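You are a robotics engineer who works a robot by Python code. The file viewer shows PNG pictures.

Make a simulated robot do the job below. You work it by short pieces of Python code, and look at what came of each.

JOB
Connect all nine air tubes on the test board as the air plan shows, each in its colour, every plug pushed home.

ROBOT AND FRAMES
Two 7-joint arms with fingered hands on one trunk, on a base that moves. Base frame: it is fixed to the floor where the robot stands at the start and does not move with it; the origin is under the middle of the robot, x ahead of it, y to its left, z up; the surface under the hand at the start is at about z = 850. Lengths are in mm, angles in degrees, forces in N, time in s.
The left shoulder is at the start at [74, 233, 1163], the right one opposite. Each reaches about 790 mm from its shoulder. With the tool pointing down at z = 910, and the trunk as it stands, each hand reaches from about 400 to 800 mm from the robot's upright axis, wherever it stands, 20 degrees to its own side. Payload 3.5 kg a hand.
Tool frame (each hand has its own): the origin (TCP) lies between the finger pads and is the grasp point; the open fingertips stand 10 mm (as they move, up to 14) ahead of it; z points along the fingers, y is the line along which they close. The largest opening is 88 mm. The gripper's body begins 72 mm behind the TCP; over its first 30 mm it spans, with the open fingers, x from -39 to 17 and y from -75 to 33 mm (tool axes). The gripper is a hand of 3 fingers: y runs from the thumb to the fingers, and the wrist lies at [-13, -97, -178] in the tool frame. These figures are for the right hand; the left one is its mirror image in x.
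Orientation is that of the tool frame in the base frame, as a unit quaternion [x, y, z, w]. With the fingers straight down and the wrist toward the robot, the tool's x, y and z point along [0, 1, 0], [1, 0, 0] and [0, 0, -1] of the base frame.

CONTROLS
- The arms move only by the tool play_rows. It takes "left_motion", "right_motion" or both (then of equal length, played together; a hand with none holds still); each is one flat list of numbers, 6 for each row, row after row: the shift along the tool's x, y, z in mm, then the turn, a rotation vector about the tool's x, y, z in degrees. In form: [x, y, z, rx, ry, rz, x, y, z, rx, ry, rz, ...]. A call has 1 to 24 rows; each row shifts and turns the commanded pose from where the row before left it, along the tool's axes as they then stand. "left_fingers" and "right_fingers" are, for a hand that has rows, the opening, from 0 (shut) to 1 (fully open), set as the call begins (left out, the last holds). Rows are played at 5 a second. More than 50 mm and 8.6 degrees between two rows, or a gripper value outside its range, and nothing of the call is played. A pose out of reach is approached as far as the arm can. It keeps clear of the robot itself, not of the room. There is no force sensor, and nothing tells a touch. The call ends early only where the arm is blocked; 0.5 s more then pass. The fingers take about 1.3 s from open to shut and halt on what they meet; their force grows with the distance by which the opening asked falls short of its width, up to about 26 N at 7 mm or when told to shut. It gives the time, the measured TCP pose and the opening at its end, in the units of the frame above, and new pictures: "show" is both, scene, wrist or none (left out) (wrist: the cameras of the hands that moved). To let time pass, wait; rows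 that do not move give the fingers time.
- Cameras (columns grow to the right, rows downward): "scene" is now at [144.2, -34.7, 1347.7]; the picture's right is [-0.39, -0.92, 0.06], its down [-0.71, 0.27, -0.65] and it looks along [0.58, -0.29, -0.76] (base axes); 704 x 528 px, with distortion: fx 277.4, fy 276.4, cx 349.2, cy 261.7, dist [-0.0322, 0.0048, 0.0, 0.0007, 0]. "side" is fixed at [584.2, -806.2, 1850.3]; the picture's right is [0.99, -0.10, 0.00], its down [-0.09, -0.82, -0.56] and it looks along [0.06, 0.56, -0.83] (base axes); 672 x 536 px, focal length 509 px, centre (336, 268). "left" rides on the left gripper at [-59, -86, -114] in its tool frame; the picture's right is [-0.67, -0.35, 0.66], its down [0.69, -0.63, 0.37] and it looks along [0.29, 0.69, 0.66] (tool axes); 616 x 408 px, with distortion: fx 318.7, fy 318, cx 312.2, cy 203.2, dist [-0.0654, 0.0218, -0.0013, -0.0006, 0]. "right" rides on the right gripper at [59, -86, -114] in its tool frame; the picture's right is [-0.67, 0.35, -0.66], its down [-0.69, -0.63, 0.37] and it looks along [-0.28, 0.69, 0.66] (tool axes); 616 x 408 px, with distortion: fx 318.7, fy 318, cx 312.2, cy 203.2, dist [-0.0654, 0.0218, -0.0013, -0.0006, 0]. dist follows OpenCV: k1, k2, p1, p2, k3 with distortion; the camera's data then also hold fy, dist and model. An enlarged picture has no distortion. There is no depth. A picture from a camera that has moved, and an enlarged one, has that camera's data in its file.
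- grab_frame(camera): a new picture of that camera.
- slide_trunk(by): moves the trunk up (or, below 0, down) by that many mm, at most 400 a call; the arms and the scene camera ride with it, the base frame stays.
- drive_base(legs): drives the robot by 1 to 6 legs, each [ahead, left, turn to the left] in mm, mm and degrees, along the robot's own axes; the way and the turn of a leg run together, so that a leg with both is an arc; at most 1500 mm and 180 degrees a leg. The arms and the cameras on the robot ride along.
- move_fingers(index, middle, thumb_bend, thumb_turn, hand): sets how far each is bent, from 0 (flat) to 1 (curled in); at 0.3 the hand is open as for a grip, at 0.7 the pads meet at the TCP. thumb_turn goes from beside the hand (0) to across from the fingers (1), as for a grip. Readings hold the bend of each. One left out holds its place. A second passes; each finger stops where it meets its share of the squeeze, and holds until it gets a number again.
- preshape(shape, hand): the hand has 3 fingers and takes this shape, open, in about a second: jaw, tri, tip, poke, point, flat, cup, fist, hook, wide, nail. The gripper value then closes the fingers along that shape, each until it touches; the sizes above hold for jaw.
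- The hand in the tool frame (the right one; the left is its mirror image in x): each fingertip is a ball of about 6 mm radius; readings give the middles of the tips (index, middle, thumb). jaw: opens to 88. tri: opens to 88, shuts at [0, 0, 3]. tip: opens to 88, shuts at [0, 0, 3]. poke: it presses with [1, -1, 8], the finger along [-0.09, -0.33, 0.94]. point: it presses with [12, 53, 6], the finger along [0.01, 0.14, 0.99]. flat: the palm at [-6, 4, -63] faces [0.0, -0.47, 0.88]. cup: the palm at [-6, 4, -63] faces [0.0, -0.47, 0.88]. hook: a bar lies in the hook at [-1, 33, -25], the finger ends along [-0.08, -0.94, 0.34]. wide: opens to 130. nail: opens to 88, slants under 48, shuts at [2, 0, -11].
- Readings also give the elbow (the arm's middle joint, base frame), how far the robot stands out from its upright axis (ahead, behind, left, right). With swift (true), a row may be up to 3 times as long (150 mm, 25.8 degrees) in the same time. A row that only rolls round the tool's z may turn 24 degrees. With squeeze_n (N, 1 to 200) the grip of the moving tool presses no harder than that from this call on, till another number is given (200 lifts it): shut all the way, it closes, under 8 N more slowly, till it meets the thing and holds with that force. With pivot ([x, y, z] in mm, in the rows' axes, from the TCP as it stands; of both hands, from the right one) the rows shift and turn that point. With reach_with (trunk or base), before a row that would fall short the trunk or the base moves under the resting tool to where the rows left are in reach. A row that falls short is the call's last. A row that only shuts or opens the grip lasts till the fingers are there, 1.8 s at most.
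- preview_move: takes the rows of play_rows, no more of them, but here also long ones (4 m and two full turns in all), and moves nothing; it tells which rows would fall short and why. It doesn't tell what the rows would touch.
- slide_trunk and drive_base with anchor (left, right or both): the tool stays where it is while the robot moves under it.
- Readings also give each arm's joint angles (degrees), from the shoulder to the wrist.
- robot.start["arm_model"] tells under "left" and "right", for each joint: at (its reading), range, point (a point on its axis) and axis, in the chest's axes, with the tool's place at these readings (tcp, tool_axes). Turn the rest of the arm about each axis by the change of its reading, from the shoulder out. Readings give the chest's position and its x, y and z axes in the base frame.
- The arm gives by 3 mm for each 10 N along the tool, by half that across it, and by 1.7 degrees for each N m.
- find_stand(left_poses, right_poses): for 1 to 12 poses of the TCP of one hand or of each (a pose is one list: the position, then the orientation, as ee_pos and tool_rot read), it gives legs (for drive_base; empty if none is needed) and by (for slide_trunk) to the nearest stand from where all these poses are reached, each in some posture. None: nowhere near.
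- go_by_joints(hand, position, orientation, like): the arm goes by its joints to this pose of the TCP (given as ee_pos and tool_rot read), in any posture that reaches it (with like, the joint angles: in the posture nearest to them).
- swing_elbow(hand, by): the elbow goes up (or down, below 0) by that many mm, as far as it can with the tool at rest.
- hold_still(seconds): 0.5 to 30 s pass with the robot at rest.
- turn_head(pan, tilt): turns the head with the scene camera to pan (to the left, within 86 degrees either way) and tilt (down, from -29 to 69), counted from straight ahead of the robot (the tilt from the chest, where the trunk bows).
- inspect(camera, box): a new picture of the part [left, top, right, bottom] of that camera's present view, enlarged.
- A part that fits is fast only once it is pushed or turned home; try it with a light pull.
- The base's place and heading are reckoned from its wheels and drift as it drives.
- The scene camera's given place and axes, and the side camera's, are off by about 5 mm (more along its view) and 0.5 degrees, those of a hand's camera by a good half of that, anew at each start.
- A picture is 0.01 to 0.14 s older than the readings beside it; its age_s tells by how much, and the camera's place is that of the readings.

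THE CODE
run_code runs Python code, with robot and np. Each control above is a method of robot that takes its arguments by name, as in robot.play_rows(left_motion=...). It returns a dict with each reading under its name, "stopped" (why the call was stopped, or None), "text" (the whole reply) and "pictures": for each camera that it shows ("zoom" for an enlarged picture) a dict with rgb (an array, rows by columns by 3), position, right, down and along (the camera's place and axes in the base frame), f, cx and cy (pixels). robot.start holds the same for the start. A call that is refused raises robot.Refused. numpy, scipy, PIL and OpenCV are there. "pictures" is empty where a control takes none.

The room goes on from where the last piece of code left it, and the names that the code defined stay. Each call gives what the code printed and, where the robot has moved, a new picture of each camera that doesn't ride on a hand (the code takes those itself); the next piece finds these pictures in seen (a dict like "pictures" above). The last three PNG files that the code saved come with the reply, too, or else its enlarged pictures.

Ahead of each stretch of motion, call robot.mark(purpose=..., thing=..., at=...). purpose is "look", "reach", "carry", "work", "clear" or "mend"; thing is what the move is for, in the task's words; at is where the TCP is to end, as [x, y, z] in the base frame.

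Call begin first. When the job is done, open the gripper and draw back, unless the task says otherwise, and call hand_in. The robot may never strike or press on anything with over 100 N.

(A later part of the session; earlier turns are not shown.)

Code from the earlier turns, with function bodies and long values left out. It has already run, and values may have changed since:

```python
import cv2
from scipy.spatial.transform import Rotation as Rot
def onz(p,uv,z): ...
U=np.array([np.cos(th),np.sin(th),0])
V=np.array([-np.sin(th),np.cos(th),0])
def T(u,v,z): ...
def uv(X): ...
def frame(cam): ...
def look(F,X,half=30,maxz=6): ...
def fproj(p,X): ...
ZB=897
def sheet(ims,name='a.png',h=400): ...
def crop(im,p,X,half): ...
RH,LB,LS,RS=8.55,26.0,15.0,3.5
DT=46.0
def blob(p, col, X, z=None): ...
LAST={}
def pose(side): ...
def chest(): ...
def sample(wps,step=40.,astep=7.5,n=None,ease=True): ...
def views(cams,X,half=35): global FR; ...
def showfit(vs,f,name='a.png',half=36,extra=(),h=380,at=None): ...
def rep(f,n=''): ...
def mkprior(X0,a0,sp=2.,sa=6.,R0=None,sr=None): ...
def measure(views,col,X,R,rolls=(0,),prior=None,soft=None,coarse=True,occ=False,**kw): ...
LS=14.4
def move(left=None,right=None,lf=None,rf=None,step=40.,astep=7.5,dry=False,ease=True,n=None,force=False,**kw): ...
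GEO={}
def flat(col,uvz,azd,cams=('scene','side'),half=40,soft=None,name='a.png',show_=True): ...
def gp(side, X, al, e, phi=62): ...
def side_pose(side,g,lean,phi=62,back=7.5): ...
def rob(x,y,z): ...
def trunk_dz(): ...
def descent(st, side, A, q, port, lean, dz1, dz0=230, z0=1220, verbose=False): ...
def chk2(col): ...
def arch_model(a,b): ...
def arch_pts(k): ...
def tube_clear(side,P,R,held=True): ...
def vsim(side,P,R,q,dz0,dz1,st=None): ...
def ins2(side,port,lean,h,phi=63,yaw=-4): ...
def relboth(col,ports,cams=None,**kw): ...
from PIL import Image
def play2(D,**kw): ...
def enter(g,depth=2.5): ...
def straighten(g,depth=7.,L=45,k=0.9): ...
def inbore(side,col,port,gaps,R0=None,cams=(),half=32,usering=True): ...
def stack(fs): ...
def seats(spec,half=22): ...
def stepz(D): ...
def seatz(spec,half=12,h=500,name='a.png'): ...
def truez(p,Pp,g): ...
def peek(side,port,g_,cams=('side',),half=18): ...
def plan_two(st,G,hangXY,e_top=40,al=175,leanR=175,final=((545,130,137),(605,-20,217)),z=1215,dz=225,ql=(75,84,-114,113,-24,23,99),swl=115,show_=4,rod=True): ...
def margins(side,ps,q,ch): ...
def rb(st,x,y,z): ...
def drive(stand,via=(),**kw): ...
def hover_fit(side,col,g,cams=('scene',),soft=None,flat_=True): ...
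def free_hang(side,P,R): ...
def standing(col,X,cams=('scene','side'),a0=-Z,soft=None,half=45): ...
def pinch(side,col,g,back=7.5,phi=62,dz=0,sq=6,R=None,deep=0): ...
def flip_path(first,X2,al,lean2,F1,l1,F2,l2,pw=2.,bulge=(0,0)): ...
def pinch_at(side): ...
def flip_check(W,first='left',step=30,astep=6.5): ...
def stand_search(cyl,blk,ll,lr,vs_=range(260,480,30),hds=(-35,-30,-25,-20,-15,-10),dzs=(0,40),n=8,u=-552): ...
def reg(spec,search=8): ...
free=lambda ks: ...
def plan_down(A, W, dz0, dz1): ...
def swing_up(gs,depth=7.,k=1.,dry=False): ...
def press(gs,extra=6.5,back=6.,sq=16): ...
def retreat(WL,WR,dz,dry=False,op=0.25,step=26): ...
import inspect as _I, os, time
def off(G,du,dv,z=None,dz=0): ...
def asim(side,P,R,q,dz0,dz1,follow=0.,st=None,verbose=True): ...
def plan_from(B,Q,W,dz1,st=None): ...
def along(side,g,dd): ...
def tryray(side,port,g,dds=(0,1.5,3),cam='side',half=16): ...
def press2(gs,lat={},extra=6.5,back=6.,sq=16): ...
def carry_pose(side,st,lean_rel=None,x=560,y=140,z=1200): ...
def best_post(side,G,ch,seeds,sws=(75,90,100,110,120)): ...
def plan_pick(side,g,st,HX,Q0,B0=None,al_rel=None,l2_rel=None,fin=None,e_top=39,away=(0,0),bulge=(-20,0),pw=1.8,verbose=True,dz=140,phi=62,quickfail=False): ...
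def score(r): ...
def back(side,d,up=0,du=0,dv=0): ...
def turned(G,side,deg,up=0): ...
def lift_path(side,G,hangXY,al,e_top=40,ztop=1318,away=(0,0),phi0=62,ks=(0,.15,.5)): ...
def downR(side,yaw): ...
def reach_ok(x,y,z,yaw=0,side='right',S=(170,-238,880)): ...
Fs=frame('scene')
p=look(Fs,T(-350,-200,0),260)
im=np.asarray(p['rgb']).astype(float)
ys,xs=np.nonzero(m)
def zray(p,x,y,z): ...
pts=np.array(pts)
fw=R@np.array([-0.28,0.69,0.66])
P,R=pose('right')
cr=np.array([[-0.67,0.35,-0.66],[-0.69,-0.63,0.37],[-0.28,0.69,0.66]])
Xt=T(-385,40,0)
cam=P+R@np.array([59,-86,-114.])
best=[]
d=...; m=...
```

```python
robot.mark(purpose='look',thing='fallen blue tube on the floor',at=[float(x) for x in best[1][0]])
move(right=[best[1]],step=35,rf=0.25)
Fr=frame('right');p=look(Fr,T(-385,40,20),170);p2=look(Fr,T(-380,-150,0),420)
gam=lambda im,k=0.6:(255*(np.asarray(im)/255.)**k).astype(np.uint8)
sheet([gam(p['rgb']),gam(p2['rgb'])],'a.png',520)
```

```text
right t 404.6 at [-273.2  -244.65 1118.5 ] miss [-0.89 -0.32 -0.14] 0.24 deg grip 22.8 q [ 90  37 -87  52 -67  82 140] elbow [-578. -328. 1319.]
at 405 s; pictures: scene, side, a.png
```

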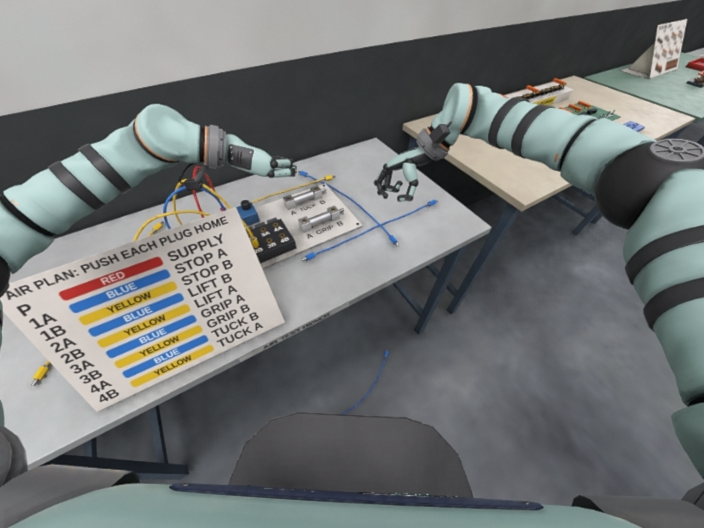

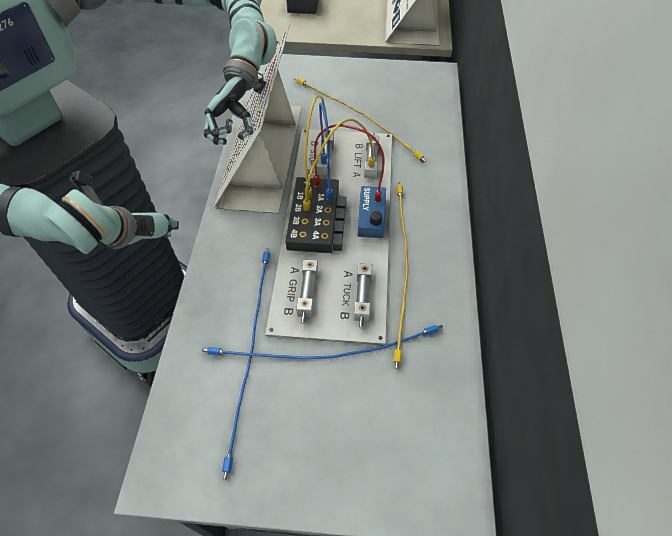

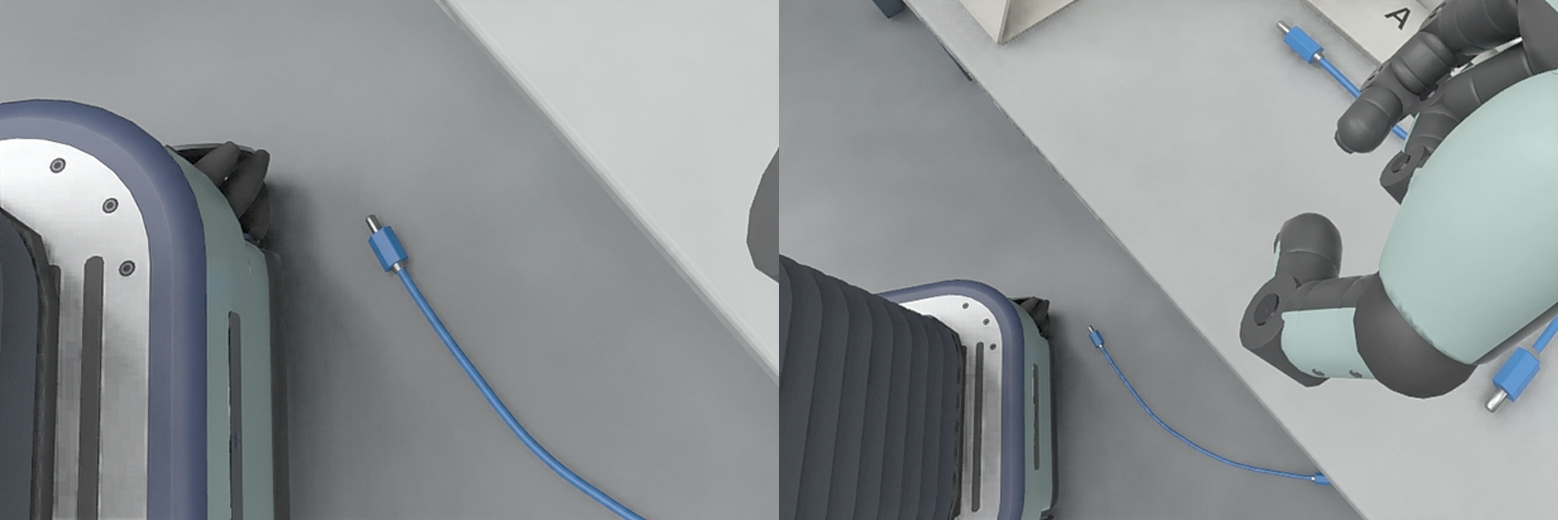

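```python
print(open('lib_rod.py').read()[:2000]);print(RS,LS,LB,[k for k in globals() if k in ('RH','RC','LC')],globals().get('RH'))
p=look(Fr,T(-385,60,8),45);c=blob(p,'b',T(-385,60,8));print(c)
im=np.asarray(p['rgb']);Image.fromarray(gam(im)).save('a.png')
pp=look(Fr,T(-385,40,20),170);im=np.asarray(pp['rgb']).astype(float);print(im.shape)
k=im.shape[0]/520
for nm,px in (('tip',(370,217)),('hex',(386,248)),('collar',(399,270)),('tube',(450,350)),('tube',(525,440)),('tube',(640,518))): print(nm,uv(zray(pp,px[0]*k,px[1]*k,7.7 if nm!='tube' else 3)).round(1))
```

```text
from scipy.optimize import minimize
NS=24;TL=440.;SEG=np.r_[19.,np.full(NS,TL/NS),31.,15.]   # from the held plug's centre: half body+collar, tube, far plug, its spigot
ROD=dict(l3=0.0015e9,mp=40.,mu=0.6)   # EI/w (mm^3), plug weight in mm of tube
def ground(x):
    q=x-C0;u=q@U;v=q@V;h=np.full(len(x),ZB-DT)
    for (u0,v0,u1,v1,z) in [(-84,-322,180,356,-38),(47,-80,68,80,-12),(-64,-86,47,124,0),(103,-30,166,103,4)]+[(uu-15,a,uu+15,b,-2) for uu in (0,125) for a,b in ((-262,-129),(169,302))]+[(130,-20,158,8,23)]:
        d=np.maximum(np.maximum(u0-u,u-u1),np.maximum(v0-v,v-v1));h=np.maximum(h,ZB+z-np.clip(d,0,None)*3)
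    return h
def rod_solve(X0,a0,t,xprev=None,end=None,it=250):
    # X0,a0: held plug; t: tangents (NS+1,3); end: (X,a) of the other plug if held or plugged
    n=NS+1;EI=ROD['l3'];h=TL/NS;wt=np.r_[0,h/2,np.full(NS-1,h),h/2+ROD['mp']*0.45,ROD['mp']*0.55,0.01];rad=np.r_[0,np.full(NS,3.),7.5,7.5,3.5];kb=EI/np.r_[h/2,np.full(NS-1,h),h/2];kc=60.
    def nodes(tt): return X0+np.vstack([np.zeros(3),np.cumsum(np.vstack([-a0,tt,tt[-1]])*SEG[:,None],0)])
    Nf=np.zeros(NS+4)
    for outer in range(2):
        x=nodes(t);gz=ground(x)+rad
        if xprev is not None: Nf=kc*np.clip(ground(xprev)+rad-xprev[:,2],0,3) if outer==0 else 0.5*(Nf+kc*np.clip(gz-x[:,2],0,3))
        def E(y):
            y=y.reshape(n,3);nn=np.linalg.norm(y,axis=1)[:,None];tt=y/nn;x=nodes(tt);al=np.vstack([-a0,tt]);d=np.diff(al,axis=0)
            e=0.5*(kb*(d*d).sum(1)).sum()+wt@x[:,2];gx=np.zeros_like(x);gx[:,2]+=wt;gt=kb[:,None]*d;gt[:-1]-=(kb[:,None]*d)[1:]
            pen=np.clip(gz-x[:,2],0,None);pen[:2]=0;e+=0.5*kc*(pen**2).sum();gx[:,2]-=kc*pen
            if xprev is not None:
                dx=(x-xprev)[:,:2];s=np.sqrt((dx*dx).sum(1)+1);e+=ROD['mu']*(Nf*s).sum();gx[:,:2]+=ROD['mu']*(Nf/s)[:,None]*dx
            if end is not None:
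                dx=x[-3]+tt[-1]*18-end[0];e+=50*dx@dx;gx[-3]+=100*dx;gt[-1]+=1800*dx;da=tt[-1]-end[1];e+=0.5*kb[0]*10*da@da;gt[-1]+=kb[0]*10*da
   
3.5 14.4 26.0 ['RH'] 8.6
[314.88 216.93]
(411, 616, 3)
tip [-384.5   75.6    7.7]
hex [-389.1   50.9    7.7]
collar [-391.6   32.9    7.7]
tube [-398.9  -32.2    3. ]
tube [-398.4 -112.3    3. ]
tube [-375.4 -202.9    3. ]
at 405 s; pictures: a.png
```

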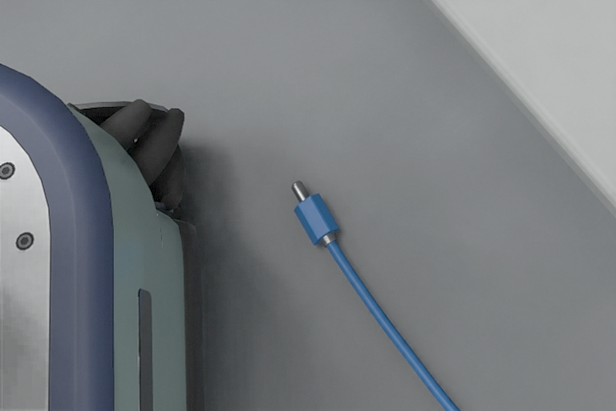

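```python
for nm,uvz,a_ in (('B2L',(-113,-110),90),('B3N',(-186,-357),180)):
    X=T(*uvz,857.7);vs=views(['right','scene','side','left'],X,40);print([p['cam'] for p in vs])
    g0=flat('b',uvz,a_,cams=('scene','side'),show_=False)
    vs=[p for p in vs if not (nm=='B2L' and p['cam']=='left')]
    g_=measure(vs,'b',g0['X'],g0['R'],rolls=(0,),prior=mkprior(g0['X'],g0['a'],2,8),soft=[1.]*len(vs),occ=True);rep(g_);showfit(vs,g_,nm+'.png',h=380)
```

```text
['right', 'scene', 'side']
 [-110.71 -107.06  856.91] a [-0.009, 1.0, -0.007] tip [-110.96  -79.66  856.73] inl 0.64 n 77 sc 7.0 sd [0.63 0.4  0.87] [0.9  0.53 1.38] off [[0.0, 0.0], [0.2, 0.2]]
 [-110.99 -106.56  856.74] a [-0.009, 1.0, -0.005] tip [-111.24  -79.17  856.61] inl 0.65 n 119 sc 16.0 sd [0.67 0.63 0.96] [0.7  0.38 1.  ] off [[-1.0, -0.3], [0.4, -0.4], [0.3, 0.5]]
['right', 'scene', 'side', 'left']
 [-180.98 -357.02  857.14] a [-0.997, 0.03, -0.07] tip [-208.3  -356.21  855.23] inl 0.67 n 75 sc 9.1 sd [0.49 0.62 0.85] [0.88 0.52 1.25] off [[0.0, 0.0], [-0.1, -0.1]]
 [-181.18 -356.87  857.99] a [-0.997, 0.029, -0.068] tip [-208.51 -356.08  856.12] inl 0.64 n 164 sc 25.7 sd [0.5  0.58 0.74] [0.41 0.29 0.76] off [[-1.3, -0.2], [-0.3, 0.5], [0.3, 0.3], [-0.9, 1.2]]
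at 405 s; pictures: B2L.png, B3N.png
```

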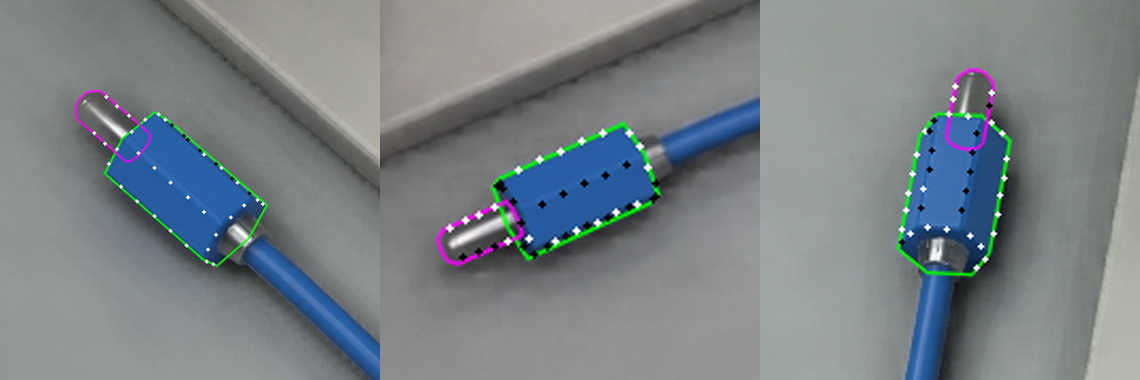

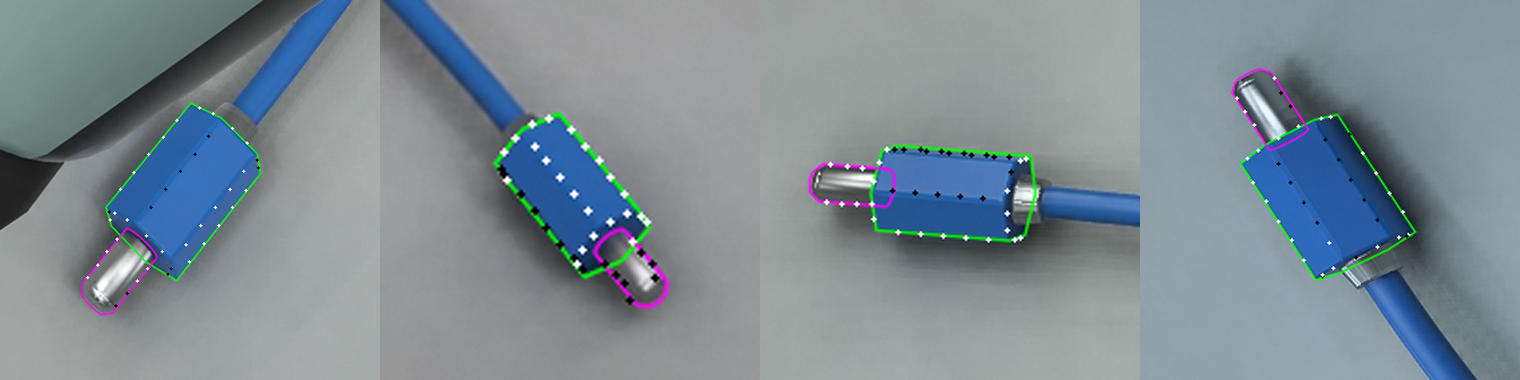

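```python
def centre_off(p,X,t,w=9,col='b'):
    # offset (mm) of the tube's middle from X, across the view; returns plane normal and point
    r=X-p['position'];r/=np.linalg.norm(r);n=np.cross(r,t);n/=np.linalg.norm(n);s=np.arange(-w,w+.01,0.1);im=np.asarray(p['rgb']).astype(np.float32);ch=(im[...,2]-im[...,0])/(im.sum(-1)+30);pr=0
    for k in np.linspace(-4,4,9):
        q=fproj(p,X+t*k+s[:,None]*n).astype(np.float32);pr=pr+cv2.remap(ch,q[None,:,0],q[None,:,1],cv2.INTER_LINEAR)[0]
    b=np.median(np.r_[pr[:10],pr[-10:]]);thr=(b+np.percentile(pr,85))/2;i=np.nonzero(pr>thr)[0];return n,X+n*(s[i[0]]+s[i[-1]])/2,s[i[-1]]-s[i[0]]
Fs=frame('scene');Fd=frame('side');Fr=frame('right');Fl=frame('left')
def profile(pts,t,Fs_):
    for X in pts:
        A=[];b=[];ws=[]
        for F in Fs_:
            p=look(F,X,22)
            if p is None: continue
            n,Y,w=centre_off(p,X,t);A.append(n);b.append(n@Y);ws.append(round(w,1))
        A.append(t);b.append(t@X);Y=np.linalg.lstsq(np.array(A),np.array(b),rcond=None)[0];print((uv(Y)-[0,0,ZB-DT]).round(1),ws)
print('B2');profile([T(-110.5,v,855) for v in (-107,-135,-160,-185,-210,-240,-270,-300)],V,[Fs,Fd])
```

```text
B2
[-110.6 -107.     7.5] [np.float64(15.2), np.float64(15.9)]
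[-110.4 -135.     6.9] [np.float64(5.7), np.float64(5.5)]
[-110.5 -160.     5.2] [np.float64(5.7), np.float64(5.5)]
[-110.6 -185.     3.5] [np.float64(5.6), np.float64(5.6)]
[-109.  -210.     3.2] [np.float64(5.7), np.float64(5.6)]
[-107.9 -240.     3. ] [np.float64(5.6), np.float64(5.5)]
[-108.1 -270.     3. ] [np.float64(5.5), np.float64(5.5)]
[-106.6 -300.     3.2] [np.float64(5.6), np.float64(5.6)]
at 405 s; pictures: 1457_zoom.png, 1458_zoom.png, 1459_zoom.png
```

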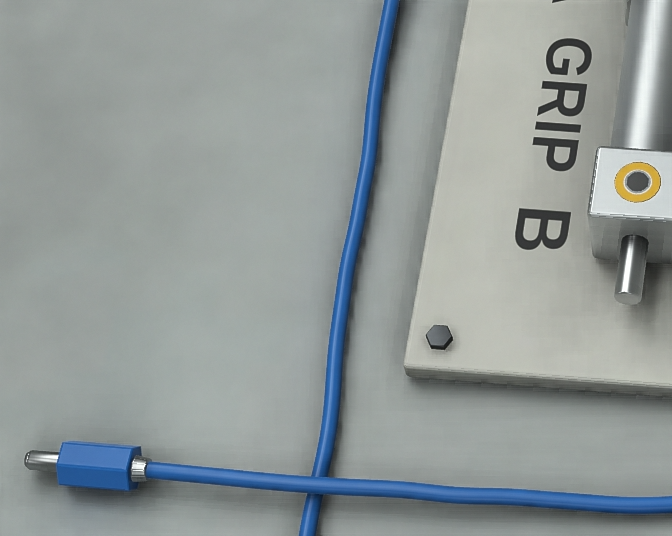

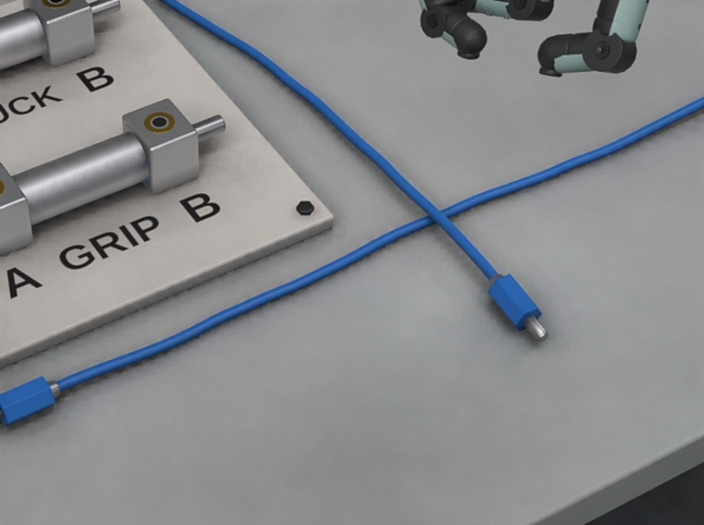

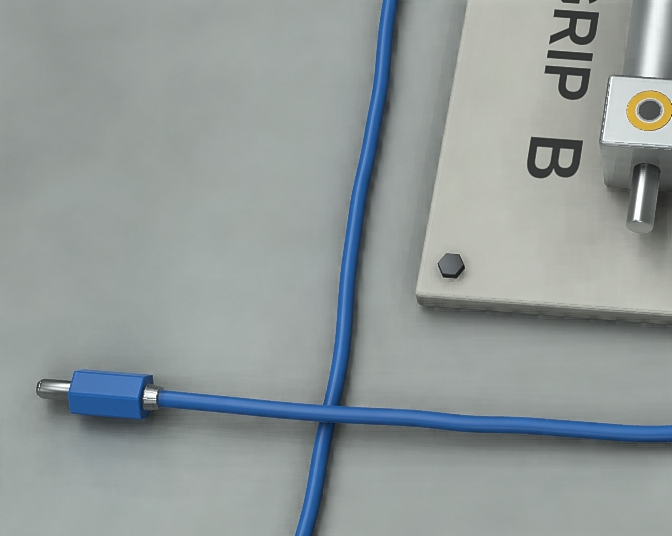

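```python
from scipy.interpolate import splprep,splev
cl=np.vstack([pts[:,:2],[[-391.6,32.9],[-389.1,50.9]]]);cl=np.delete(cl,-3,0);tck,_=splprep(cl.T,s=60);uu=np.linspace(0.02,1,22);C=np.array(splev(uu,tck)).T;Dv=np.array(splev(uu,tck,der=1)).T
for c,d in zip(C,Dv):
    X=T(c[0],c[1],4);t=U*d[0]+V*d[1];t/=np.linalg.norm(t);A=[];b=[];ws=[]
    for F in (Fs,Fr):
        p=look(F,X,40)
        if p is None: continue
        try: n,Y,w=centre_off(p,X,t,w=22)
        except Exception as e: continue
        A.append(n);b.append(n@Y);ws.append(round(float(w),1))
    if len(A)==2:
        A.append(t);b.append(t@X);Y=np.linalg.lstsq(np.array(A),np.array(b),rcond=None)[0];print(uv(Y).round(1),ws,'%.2f'%np.linalg.norm(np.cross(A[0],A[1])))
ims=[]
for F,X in ((Fs,T(-258,-392,8)),(Fr,T(-389,45,8))):
    p=look(F,X,50);ims.append(crop(gam(p['rgb']),p,X,50))
sheet(ims,'a.png',520)
```

```text
[-267.4 -405.  -273. ] [17.7, 10.4] 0.01
[-273.1 -377.5    4. ] [13.9, 16.9] 0.00
[-285.8 -357.8   80.2] [7.8, 7.0] 0.01
[-300.2 -339.8   44.4] [7.8, 7.0] 0.03
[-313.7 -321.3   25.8] [7.7, 6.9] 0.04
[-327.4 -302.8   17.6] [7.7, 7.0] 0.06
[-339.8 -283.4   16.3] [7.7, 7.0] 0.07
[-351.4 -263.6   16.6] [7.6, 6.9] 0.08
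[-361.3 -242.9   15.3] [7.6, 7.0] 0.10
[-369.9 -221.6   13.4] [7.5, 7.0] 0.11
[-377.9 -200.    13.2] [7.5, 7.0] 0.12
[-384.  -177.9   14.5] [7.5, 7.0] 0.14
[-389.8 -155.7   13.9] [7.5, 6.9] 0.15
[-394.3 -133.1   13.1] [7.4, 7.0] 0.16
[-396.8 -110.3   13.3] [7.4, 7.1] 0.18
[-397.2  -87.2   12.2] [7.4, 7.1] 0.19
[-396.5  -64.2   13.6] [7.5, 7.1] 0.20
[-395.8  -41.3   12.8] [7.4, 7.1] 0.21
[-389.9  -18.7   73. ] [7.7, 7.0] 0.22
[-394.     4.8   -0.2] [41.7, 7.1] 0.23
[-392.8   28.1   -6.9] [25.0, 7.2] 0.25
[-387.    50.9   18.6] [36.4, 17.1] 0.26
at 405 s; pictures: a.png
```

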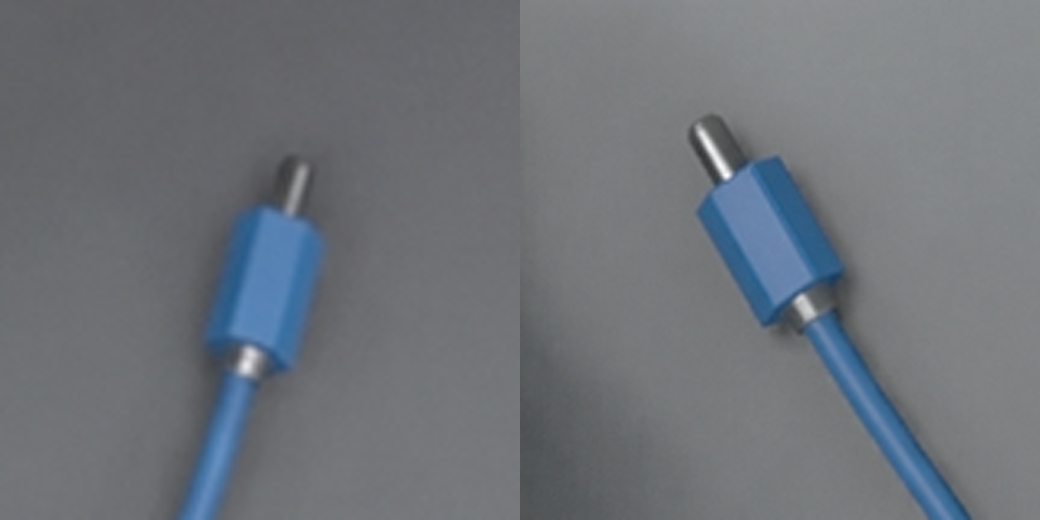

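```python
ims=[]
for uvz,a_ in (((-120,590),148),((270,275),315),((209,-337),270),((205,140),95)):
    try:
        cams=[c for c in ('side','scene','left')]
        g0=flat('y',uvz,a_,cams=('side',),show_=False);X=g0['X']-g0['a']*45
        for c in ('side','scene'):
            p=look(frame(c),X,85)
            if p is not None: ims.append(crop(np.asarray(p['rgb']),p,X,85))
    except Exception as e: print(uvz,e)
sheet(ims[:4],'a.png',450);sheet(ims[4:],'b.png',450)
```

```text
[-109.09  567.26  857.01] a [-0.84, 0.542, -0.013] tip [-132.11  582.11  856.66] inl 0.58 n 38 sc 2.7 sd [0.6  1.45 1.15] [1.31 1.4  1.76] off [[0.0, 0.0]]
 [255.21 269.45 856.98] a [0.648, -0.762, 0.008] tip [272.96 248.57 857.2 ] inl 0.72 n 43 sc 4.2 sd [0.57 1.14 1.23] [1.5  1.23 1.75] off [[0.0, 0.0]]
 [ 206.33 -336.52  856.92] a [-0.086, -0.996, -0.031] tip [ 203.97 -363.81  856.06] inl 0.65 n 43 sc 5.8 sd [0.29 0.47 1.26] [1.55 0.53 1.39] off [[0.0, 0.0]]
 [204.42 135.06 857.04] a [-0.088, 0.996, -0.012] tip [202.02 162.35 856.73] inl 0.69 n 35 sc 4.1 sd [0.46 0.95 1.14] [1.26 0.75 1.67] off [[0.0, 0.0]]
at 405 s; pictures: a.png, b.png
```

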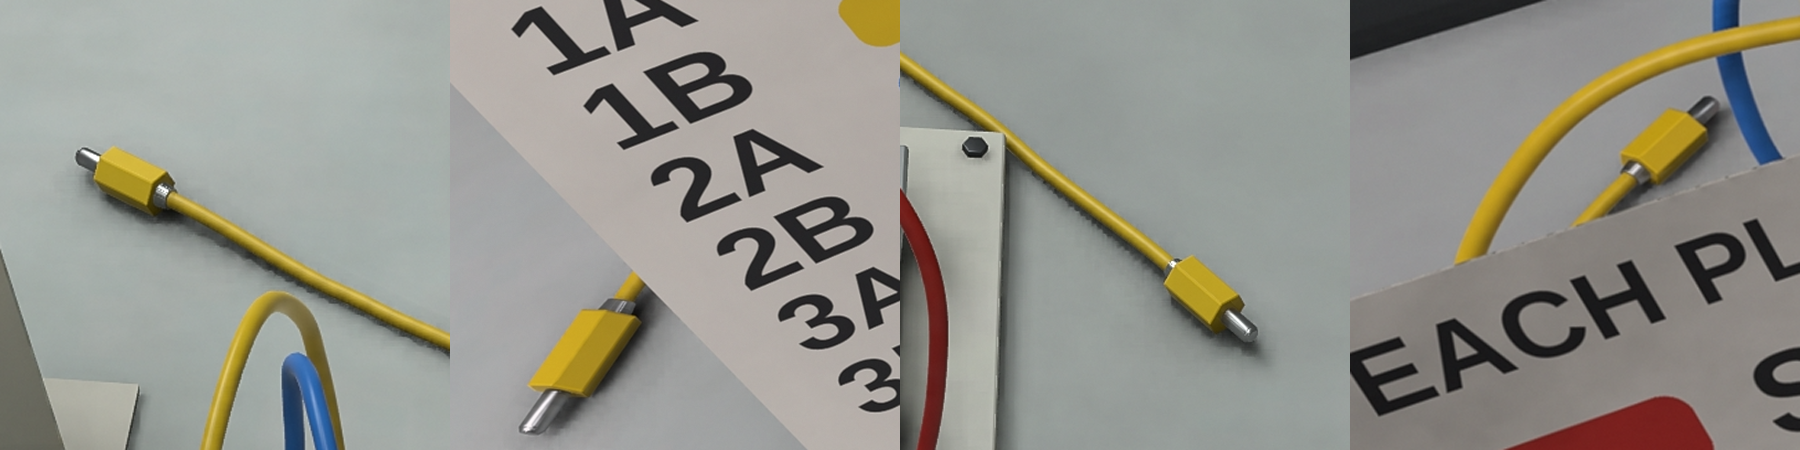

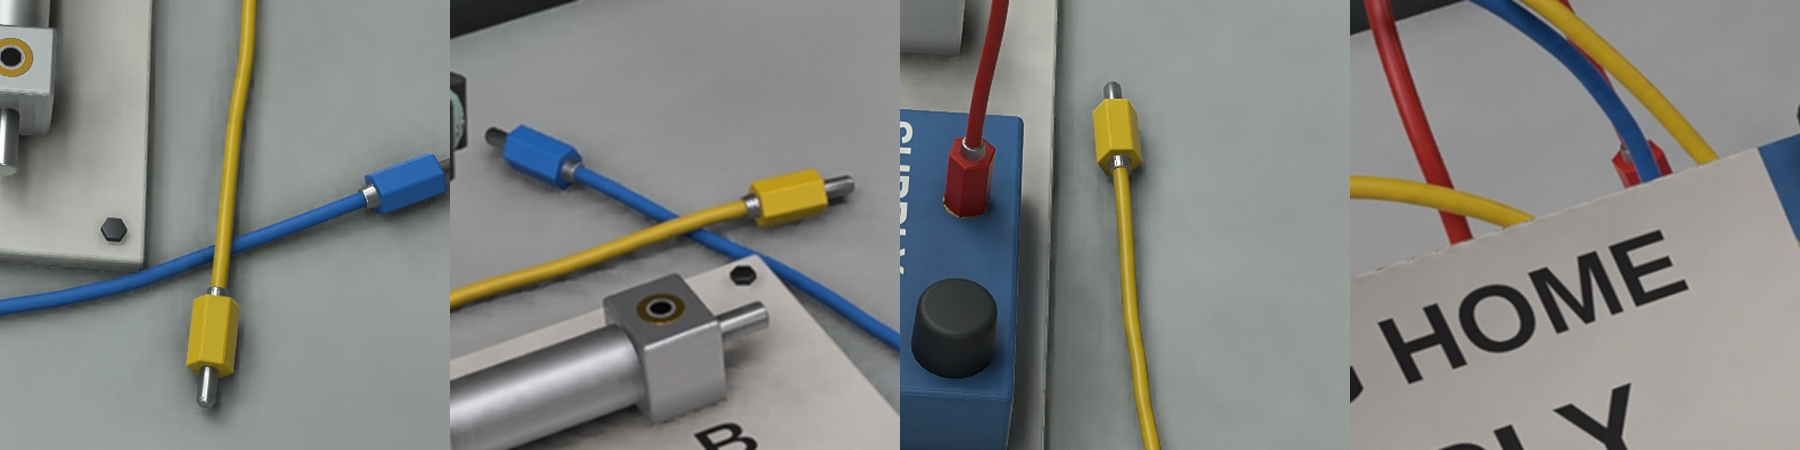

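```python
src=r'''
def dot(a,b): return np.einsum('...i,...i->...',a,b)
def nrm(a): return np.sqrt(dot(a,a))+1e-9
def crs(a,b): return np.stack([a[...,1]*b[...,2]-a[...,2]*b[...,1],a[...,2]*b[...,0]-a[...,0]*b[...,2],a[...,0]*b[...,1]-a[...,1]*b[...,0]],-1)
def rodF(x,L0,kb,ka):
    e=x[:,1:]-x[:,:-1];l=nrm(e);t=e/l[...,None];g=np.zeros_like(t);d=(t[:,1:]-t[:,:-1])*kb[...,None];g[:,1:]+=d;g[:,:-1]-=d
    f=(g-t*dot(g,t)[...,None])/l[...,None]+t*(ka*(l-L0))[...,None];F=np.zeros_like(x);F[:,:-1]+=f;F[:,1:]-=f;return F
def fric(s,vt,n,N,mu,dt,kt=0.6):
    s=s+vt*dt;s=s-n*dot(s,n)[...,None];m=np.minimum(1,mu*N/(kt*nrm(s)));s=s*m[...,None];return s,-kt*s
class Loop:
    # B trials at once. Fallen plug at the origin, nose toward +x. Helper: 22 segments, with a stub at each end.
    def __init__(s,B,H0,EI=700.,w=3e-4,Wp=0.1,muf=0.7,mut=0.6,mus=0.3,muh=0.6,edge=1.5,freeend=False):
        A=lambda v:np.ones(B)*v;s.B=B;s.EI,s.w,s.Wp,s.muf,s.mut,s.mus,s.muh,s.edge=[A(v) for v in (EI,w,Wp,muf,mut,mus,muh,edge)];s.freeend=freeend
        s.LF=np.r_[32,np.full(22,20.),32];xs=13-np.r_[0,np.cumsum(s.LF)];k=np.clip(np.minimum(-19-xs,xs+459)/80,0,1);zs=7.45-4.45*(3*k*k-2*k**3)
        s.F=np.zeros((B,25,3));s.F[...,0]=xs;s.F[...,2]=zs;s.F[...,1]=np.clip(-xs-60,0,None)**2/1200
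        s.kbF=s.EI[:,None]/np.r_[10,np.full(21,20.),10];s.F[:,1:]=s.F[:,:1]+np.cumsum((lambda e:e/nrm(e)[...,None]*s.LF[:,None])(s.F[:,1:]-s.F[:,:-1]),1)
        s.pre=-rodF(s.F,s.LF,s.kbF,0.)
        s.WF=s.w[:,None]*np.r_[0,10,np.full(21,20.),10,0]+s.Wp[:,None]*np.r_[.6,.4,np.zeros(21),.4,.6]
        s.H=H0.copy();s.LH=np.r_[20,np.full(22,20.),32 if freeend else 20];s.kbH=s.kbF.copy();s.WH=s.w[:,None]*np.full(25,20.)
        s.rH=np.full(25,3.);s.rF=np.r_[-99,-99,np.full(21,3.),7.45,7.45]
        if freeend: s.WH[:,-2:]=s.Wp[:,None]*[.5,.6];s.rH[-2:]=7.45
        s.vF=s.F*0;s.vH=s.H*0;s.psi=A(0.);s.om=A(0.);s.sF=s.F*0;s.sH=s.H*0;s.sV=np.zeros((B,13,3));s.i0,s.i1=(4,20) if not freeend else (7,23);n=s.i1-s.i0
        s.tp=np.full((B,3,n),.5);s.sP=np.zeros((B,3,n,3));s.K=6;s.sT=np.zeros((B,n,s.K,3));s.t=0;s.Nlast=None
        an=np.radians(np.arange(6)*60.);s.VL=np.r_[np.c_[8.6*np.cos(an),8.6*np.sin(an),np.full(6,13.)],np.c_[8.6*np.cos(an),8.6*np.sin(an),np.full(6,-13.)],[[0,0,24.5]]];s.VR=np.r_[np.zeros(12),3.5]
    def step(s,ends,dt=5e-4,damp=6.,kc=1.0,on=True):
        B=s.B;F,H,vF,vH=s.F,s.H,s.vF,s.vH;mF=np.maximum(s.WF/9810,1.2e-6)[...,None];mH=np.maximum(s.WH/9810,1.2e-6)[...,None]
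        fF=rodF(F,s.LF,s.kbF,1.5)+s.pre;fH=rodF(H,s.LH,s.kbH,1.5);fF[...,2]-=s.WF;fH[...,2]-=s.WH;Zv=np.array([0,0,1.]);cd=6e-4
        for x,v,f,r,nm in ((F,vF,fF,s.rF,'sF'),(H,vH,fH,s.rH,'sH')):
            pen=r-x[...,2];N=np.maximum(0,kc*pen-cd*v[...,2])*(pen>0);st,ft=fric(getattr(s,nm),v,Zv,N,s.muf[:,None],dt);setattr(s,nm,st);f+=ft;f[...,2]+=N
        a=F[:,0]-F[:,1];la=nrm(a);a=a/la[:,None];e1=crs(np.broadcast_to(Zv,a.shape),a);e1/=nrm(e1)[:,None];e2=crs(a,e1);c,sn=np.cos(s.psi)[:,None],np.sin(s.psi)[:,None]
        Rm=np.stack([c*e1+sn*e2,c*e2-sn*e1,a],1);X=F[:,1]+a*19;vX=vF[:,1]+(vF[:,0]-vF[:,1])*19/32;Om=crs(a,vF[:,0]-vF[:,1])/32+a*s.om[:,None]
        r=s.VL@Rm;r[...,2]-=s.VR;pen=-(X[:,None,2]+r[...,2]);v=vX[:,None]+crs(Om[:,None],r);N=np.maximum(0,kc*pen-cd*v[...,2])*(pen>0);s.sV,f=fric(s.sV,v,Zv,N,s.muf[:,None],dt);f[...,2]+=N;Ft=f.sum(1);Mt=crs(r,f).sum(1)
        if on:
            P0=H[:,s.i0:s.i1];D=H[:,s.i0+1:s.i1+1]-P0;v0=vH[:,s.i0:s.i1];dv=vH[:,s.i0+1:s.i1+1]-v0;RT=Rm.transpose(0,2,1);pl=(P0-X[:,None])@RT;dl=D@RT
            q=pl[:,None]+dl[:,None]*s.tp[...,None];cp=q.copy();rho=np.hypot(q[...,0],q[...,1])+1e-9;ed=s.edge[:,None]
            k=np.minimum(1,(3.5-ed)/rho[:,0]);cp[:,0,:,:2]*=k[...,None];cp[:,0,:,2]=np.clip(q[:,0,:,2],10,27.4-ed)
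            k=np.minimum(1,3.3/rho[:,2]);cp[:,2,:,:2]*=k[...,None];cp[:,2,:,2]=np.clip(q[:,2,:,2],-18,-10)
            an=(np.floor(np.arctan2(q[:,1,:,1],q[:,1,:,0])/(np.pi/3))+.5)*np.pi/3;c,sn=np.cos(an),np.sin(an);un=q[:,1,:,0]*c+q[:,1,:,1]*sn;ut=-q[:,1,:,0]*sn+q[:,1,:,1]*c
            un2=np.minimum(un,7.15);ut2=np.clip(ut,-4.13,4.13);cp[:,1,:,0]=un2*c-ut2*sn;cp[:,1,:,1]=un2*sn+ut2*c;cp[:,1,:,2]=np.clip(q[:,1,:,2],-12.7,12.7)
            dd=q-cp;d=nrm(dd);s.tp=np.clip(s.tp-dot(dd,dl[:,None])/400,0,1);rr=np.stack([s.edge,np.full(B,.3),np.ones(B)],1)[...,None];pen=3+rr-d
            if (pen>0).any():
                n=(dd/d[...,None])@Rm[:,None];r=cp@Rm[:,None]+n*rr[...,None];v=v0[:,None]+dv[:,None]*s.tp[...,None]-vX[:,None,None]-crs(Om[:,None,None],r)
                N=np.maximum(0,kc*pen-cd*dot(v,n))*(pen>0);s.sP,f=fric(s.sP,v,n,N,np.stack([s.mus,s.muh,s.muh],1)[...,None],dt);f+=n*N[...,None];s.Nlast=(N,n,cp)
                fH[:,s.i0:s.i1]+=(f*(1-s.tp[...,None])).sum(1);fH[:,s.i0+1:s.i1+1]+=(f*s.tp[...,None]).sum(1);Ft-=f.sum((1,2));Mt-=crs(r,f).sum((1,2))
            Q0=F[:,1:1+s.K];E=F[:,2:2+s.K]-Q0;w_=P0[:,:,None]-Q0[:,None];m=(dot(w_+D[:,:,None]/2-E[:,None]/2,w_+D[:,:,None]/2-E[:,None]/2)<640);ib,ih,jf=np.nonzero(m);sT=np.zeros_like(s.sT)
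            if len(ib):
                d1=D[ib,ih];d2=E[ib,jf];r=w_[ib,ih,jf];aa,ee,bb,cc,ff=dot(d1,d1),dot(d2,d2),dot(d1,d2),dot(d1,r),dot(d2,r)
                t1=np.clip((bb*ff-cc*ee)/(aa*ee-bb*bb+1),0,1);t2=np.clip((bb*t1+ff)/ee,0,1);t1=np.clip((bb*t2-cc)/aa,0,1);dd=r+d1*t1[:,None]-d2*t2[:,None];d=nrm(dd);k=d<6
                if k.any():
                    ib,ih,jf,t1,t2,n,pen=ib[k],ih[k],jf[k],t1[k,None],t2[k,None],dd[k]/d[k,None],6-d[k];v=v0[ib,ih]+dv[ib,ih]*t1-vF[ib,jf+1]*(1-t2)-vF[ib,jf+2]*t2
                    N=np.maximum(0,kc*pen-cd*dot(v,n));st,f=fric(s.sT[ib,ih,jf],v,n,N,s.mut[ib],dt);sT[ib,ih,jf]=st;f+=n*N[:,None]
                    np.add.at(fH,(ib,ih+s.i0),f*(1-t1));np.add.at(fH,(ib,ih+s.i0+1),f*t1);np.add.at(fF,(ib,jf+1),-f*(1-t2));np.add.at(fF,(ib,jf+2),-f*t2)
            s.sT=sT
        cpl=crs(Mt,a)/32;fF[:,0]+=Ft*19/32+cpl;fF[:,1]+=Ft*13/32-cpl;s.om=(s.om+dt*(dot(Mt,a)-2.0*s.psi)/6e-4)/(1+dt*30);s.psi=s.psi+s.om*dt
        lap=lambda v:np.concatenate([v[:,1:2]-v[:,:1],v[:,2:]-2*v[:,1:-1]+v[:,:-2],v[:,-2:-1]-v[:,-1:]],1)
        s.vF=(vF+dt*(fF+1.5e-4*lap(vF))/mF)/(1+dt*damp);s.vH=(vH+dt*(fH+1.5e-4*lap(vH))/mH)/(1+dt*damp);idx=[0,1] if s.freeend else [0,1,23,24];s.vH[:,idx]=(ends[:,:len(idx)]-H[:,idx])/dt
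        s.F=F+s.vF*dt;s.H=H+s.vH*dt;s.t+=dt;s.X=X;s.Rm=Rm
    def under(s):
        # places along the fallen tube (mm from the hex centre, + to the nose) where the helper passes beneath it
        out=[]
        for b in range(s.B):
            a=s.Rm[b,2];Fp=np.vstack([s.X[b]+a*27.4,s.F[b,1:12]]);sc=np.r_[27.4,-19-20*np.arange(11)];Hh=s.H[b];p=Fp[:-1,None];r=(Fp[1:]-Fp[:-1])[:,None];q=Hh[None,:-1];u=(Hh[1:]-Hh[:-1])[None];cz=lambda x,y:x[...,0]*y[...,1]-x[...,1]*y[...,0]
            den=cz(r,u)+1e-9;t=cz(q-p,u)/den;w=cz(q-p,r)/den;i,j=np.nonzero((t>=0)&(t<1)&(w>=0)&(w<1))
            out.append([round(float(sc[k]+(sc[k+1]-sc[k])*t[k,l])) for k,l in zip(i,j) if Hh[l,2]+u[0,l,2]*w[k,l]<Fp[k,2]+r[k,0,2]*t[k,l]])
        return out
def Ushape(sep,ang):
    from scipy.optimize import least_squares
    sm=(np.arange(22)+.5)/22*2-1;th=lambda b:np.radians(ang)*sm+b*np.sin(np.pi*sm);b=least_squares(lambda b:[20*np.cos(th(b[0])).sum()-sep],[0.]).x[0]
    t=np.r_[-np.radians(ang),th(b),np.radians(ang)];x=np.vstack([[0,0],np.cumsum(np.c_[np.cos(t),np.sin(t)]*20,0)]);x-=(x[1]+x[23])/2;return x
def Uends(c,yaw,sep,ang,roll=0,pitch=0):
    # c: middle between the pinches; yaw: direction of the chord; roll: chord's slope; pitch: loop leans toward the chord's left normal
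    d=np.stack([np.cos(yaw)*np.cos(roll),np.sin(yaw)*np.cos(roll),np.sin(roll)*np.ones_like(yaw)],-1);n=np.stack([-np.sin(yaw),np.cos(yaw),0*yaw],-1);up=crs(d,n)*np.cos(pitch+0*yaw)[...,None]-n*np.sin(pitch+0*yaw)[...,None]
    A=c-d*(sep+0*yaw)[...,None]/2;Bq=c+d*(sep+0*yaw)[...,None]/2;ca,sa=np.cos(np.radians(ang)),np.sin(np.radians(ang));return np.stack([A+20*(-d*ca+up*sa),A,Bq,Bq+20*(d*ca+up*sa)],1),d,up
def run(S,keys,sep0,ang,speed=60.,snap=None):
    # keys: list of (B,7) arrays [x,y,z,yaw,sep,roll,pitch]
    log=[]
    for k0,k1 in zip(keys,keys[1:]):
        T_=max(0.3,(np.abs(k1-k0)*[1,1,1,120,.5,120,120]).max()/speed);n=int(T_/5e-4)
        for i in range(n):
            if i%4==0:
                f=lambda i:(lambda k:Uends(k[:,:3],k[:,3],k[:,4],ang,k[:,5],k[:,6])[0])(k0+(k1-k0)*min(1,i/n));e0,e1=f(i),f(i+4)
            S.step(e0+(e1-e0)*(i%4+1)/4)
        log.append((S.under(),S.X.copy(),S.Rm[:,2].copy(),S.H.copy(),S.F.copy(),S.psi.copy()))
    return log
def newU(k0,ang,**kw):
    B=len(k0);e,d,up=Uends(k0[:,:3],k0[:,3],k0[:,4],ang,k0[:,5],k0[:,6]);H=np.zeros((B,25,3));C={}
    for b in range(B):
        if k0[b,4] not in C: C[k0[b,4]]=Ushape(k0[b,4],ang)
        x=C[k0[b,4]];H[b]=k0[b,:3]+x[:,:1]*d[b]+x[:,1:]*up[b]
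    return Loop(B,H,**kw)
'''
open('lib_sim.py','w').write(src);SM={'np':np};exec(src,SM)
x=SM['Ushape'](280,65);print(x[:,1].min())
B=8;k0=np.tile([50,0,160,np.pi/2,280,0,0.],(B,1));S=SM['newU'](k0,65,mus=np.array([.1,.3,.6,1,.1,.3,.6,1]),edge=np.array([1.2]*4+[3.4]*4))
k1=k0.copy();k1[:,2]=152;k2=k1.copy();k2[:,0]=-30;k3=k2.copy();k3[:,2]=200
t0=time.time();log=SM['run'](S,[k0,k1,k2,k3],280,65);print(time.time()-t0,S.t)
for l in log: print(l[0],l[1].round(1).tolist(),l[3][:,12].round(1).tolist())
```

```text
-152.47722896402075
13.693137407302856 2.43299999999998
[[], [], [], [], [], [], [], []] [[-0.0, -0.0, 7.4], [-0.0, -0.0, 7.4], [-0.0, -0.0, 7.4], [-0.0, -0.0, 7.4], [-0.0, -0.0, 7.4], [-0.0, -0.0, 7.4], [-0.0, -0.0, 7.4], [-0.0, -0.0, 7.4]] [[50.0, -0.0, 2.9], [50.0, -0.0, 2.9], [50.0, -0.0, 2.9], [50.0, -0.0, 2.9], [50.0, -0.0, 2.9], [50.0, -0.0, 2.9], [50.0, -0.0, 2.9], [50.0, -0.0, 2.9]]
[[], [], [], [], [17], [], [], []] [[-0.0, 0.0, 7.4], [-1.4, -0.1, 12.1], [-1.4, -0.1, 12.1], [-1.4, -0.1, 12.1], [-0.9, -0.1, 10.7], [-1.3, -0.1, 11.8], [-1.3, -0.1, 11.8], [-1.3, -0.1, 11.8]] [[16.4, -0.0, 13.8], [28.6, -0.0, 10.8], [28.6, -0.0, 10.8], [28.6, -0.0, 10.8], [15.7, -0.1, 5.4], [27.4, -0.0, 10.3], [27.4, -0.0, 10.3], [27.5, -0.0, 10.3]]
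[[], [], [], [], [20], [], [], []] [[0.0, 0.0, 7.4], [-10.3, -0.4, 44.5], [-10.3, -0.4, 44.5], [-10.3, -0.4, 44.5], [-10.6, -0.5, 48.3], [-10.3, -0.4, 44.6], [-10.3, -0.4, 44.6], [-10.2, -0.4, 44.6]] [[-27.7, 0.0, 48.7], [17.2, -0.1, 54.4], [17.2, -0.1, 54.4], [17.2, -0.1, 54.4], [6.5, -0.2, 50.6], [16.1, -0.1, 53.9], [16.1, -0.1, 54.0], [16.1, -0.1, 54.0]]
at 405 s; pictures: none, as the robot has not moved
```

```python
print(os.cpu_count())
rng=np.random.default_rng(1)
def phys(B):
    Wp=rng.uniform(.05,.14,B);w=rng.uniform(2.5e-4,4e-4,B)
    return dict(EI=(Wp+440*w)*rng.uniform(50,62,B)**2,w=w,Wp=Wp,muf=rng.uniform(.5,1,B),mut=rng.uniform(.4,.9,B),mus=rng.uniform(.1,.7,B),muh=rng.uniform(.4,.9,B),edge=rng.uniform(1,3.4,B))
B=96;PH=phys(B)
beta=np.radians(rng.uniform(15,60,B));press_=rng.uniform(10,35,B);sep=280
d=np.c_[np.cos(beta),np.sin(beta)];n=np.c_[-np.sin(beta),np.cos(beta)]   # n: the way the strand advances (toward the tail)
s0=rng.uniform(-40,40,B)
k0=np.c_[np.array([27.4,0])-n*14+d*s0[:,None],np.full(B,158.),beta,np.full(B,sep),np.zeros(B),np.zeros(B)]
k1=k0.copy();k1[:,2]=155-press_
a2=rng.uniform(50,100,B);b2=rng.uniform(-80,20,B);k2=k1.copy();k2[:,:2]+=n*a2[:,None]+d*b2[:,None]
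k3=k2.copy();k3[:,2]=155+rng.uniform(-10,30,B);a3=rng.uniform(-20,40,B);b3=rng.uniform(-60,60,B);k3[:,:2]+=n*a3[:,None]+d*b3[:,None]
k4=k3.copy();k4[:,2]=150;k4[:,0]-=70
S=SM['newU'](k0,65,**PH);t0=time.time();log=SM['run'](S,[k0,k1,k2,k3,k4],280,65,speed=80);print(time.time()-t0,S.t)
for l in log: print(sum(len(u)>0 for u in l[0]),sum(len(u)==1 and u[0]<12 for u in l[0]),sum(len(u)==1 and u[0]<-13 for u in l[0]))
for b in range(B):
    if any(len(l[0][b]) and l[0][b][0]<12 for l in log): print(b,[l[0][b] for l in log],np.round([np.degrees(beta[b]),press_[b],s0[b],a2[b],b2[b],k3[b,2],a3[b],b3[b]]).tolist(),np.round([PH[k][b] for k in ('muf','mus','muh','edge','Wp')],2).tolist(),log[-1][1][b].round())
```

```text
2
74.81824278831482 3.6230000000003773
0 0 0
3 0 0
5 0 0
4 0 0
at 405 s; pictures: none, as the robot has not moved
```

```python
from PIL import ImageDraw
def simplot(log,bs,name='a.png',sc=1.6,W=300):
    im=Image.new('RGB',(W*len(bs),W*len(log)),'white');dr=ImageDraw.Draw(im)
    for j,l in enumerate(log):
        for i,b in enumerate(bs):
            t=Image.new('RGB',(W,W),'white');dr=ImageDraw.Draw(t);f=lambda p:(W*.6+p[0]*sc,W/2-p[1]*sc);X,a=l[1][b],l[2][b];Hh,F=l[3][b],l[4][b]
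            dr.line([f(p) for p in F],fill=(60,90,255),width=int(6*sc));dr.line([f(X-a*13),f(X+a*13)],fill=(20,40,200),width=int(16*sc));dr.line([f(X+a*13),f(X+a*27)],fill=(120,120,120),width=int(7*sc))
            for p,q in zip(Hh,Hh[1:]):
                z=(p[2]+q[2])/2;dr.line([f(p),f(q)],fill=(255,0,0) if z<4 else (255,140,0) if z<10 else (220,220,0),width=3)
            dr.text((3,3),'%d %s z%.0f'%(b,l[0][b],X[2]),fill='black');dr.rectangle([0,0,W-1,W-1],outline='gray');im.paste(t,(i*W,j*W))
    im.save(name)
simplot(log,[0,1,2,3,4,5])
print(np.round(np.c_[np.degrees(beta),press_,s0,a2,b2,PH['muf'],PH['mus'],PH['edge']][:6],1))
```

```text
[[ 21.6  21.8  20.2  76.  -38.9   0.8   0.6   1.3]
 [ 58.8  27.2 -11.3  59.2 -28.    0.8   0.4   2.2]
 [ 26.9  18.5  20.6  61.9 -42.3   0.6   0.3   1.9]
 [ 55.1  33.2 -36.3  85.2 -31.6   0.5   0.1   2.3]
 [ 55.7  31.5  36.1  59.9 -12.5   0.5   0.3   2.4]
 [ 16.1  17.7 -23.4  78.   -0.7   1.    0.6   2.5]]
at 405 s; pictures: a.png
```

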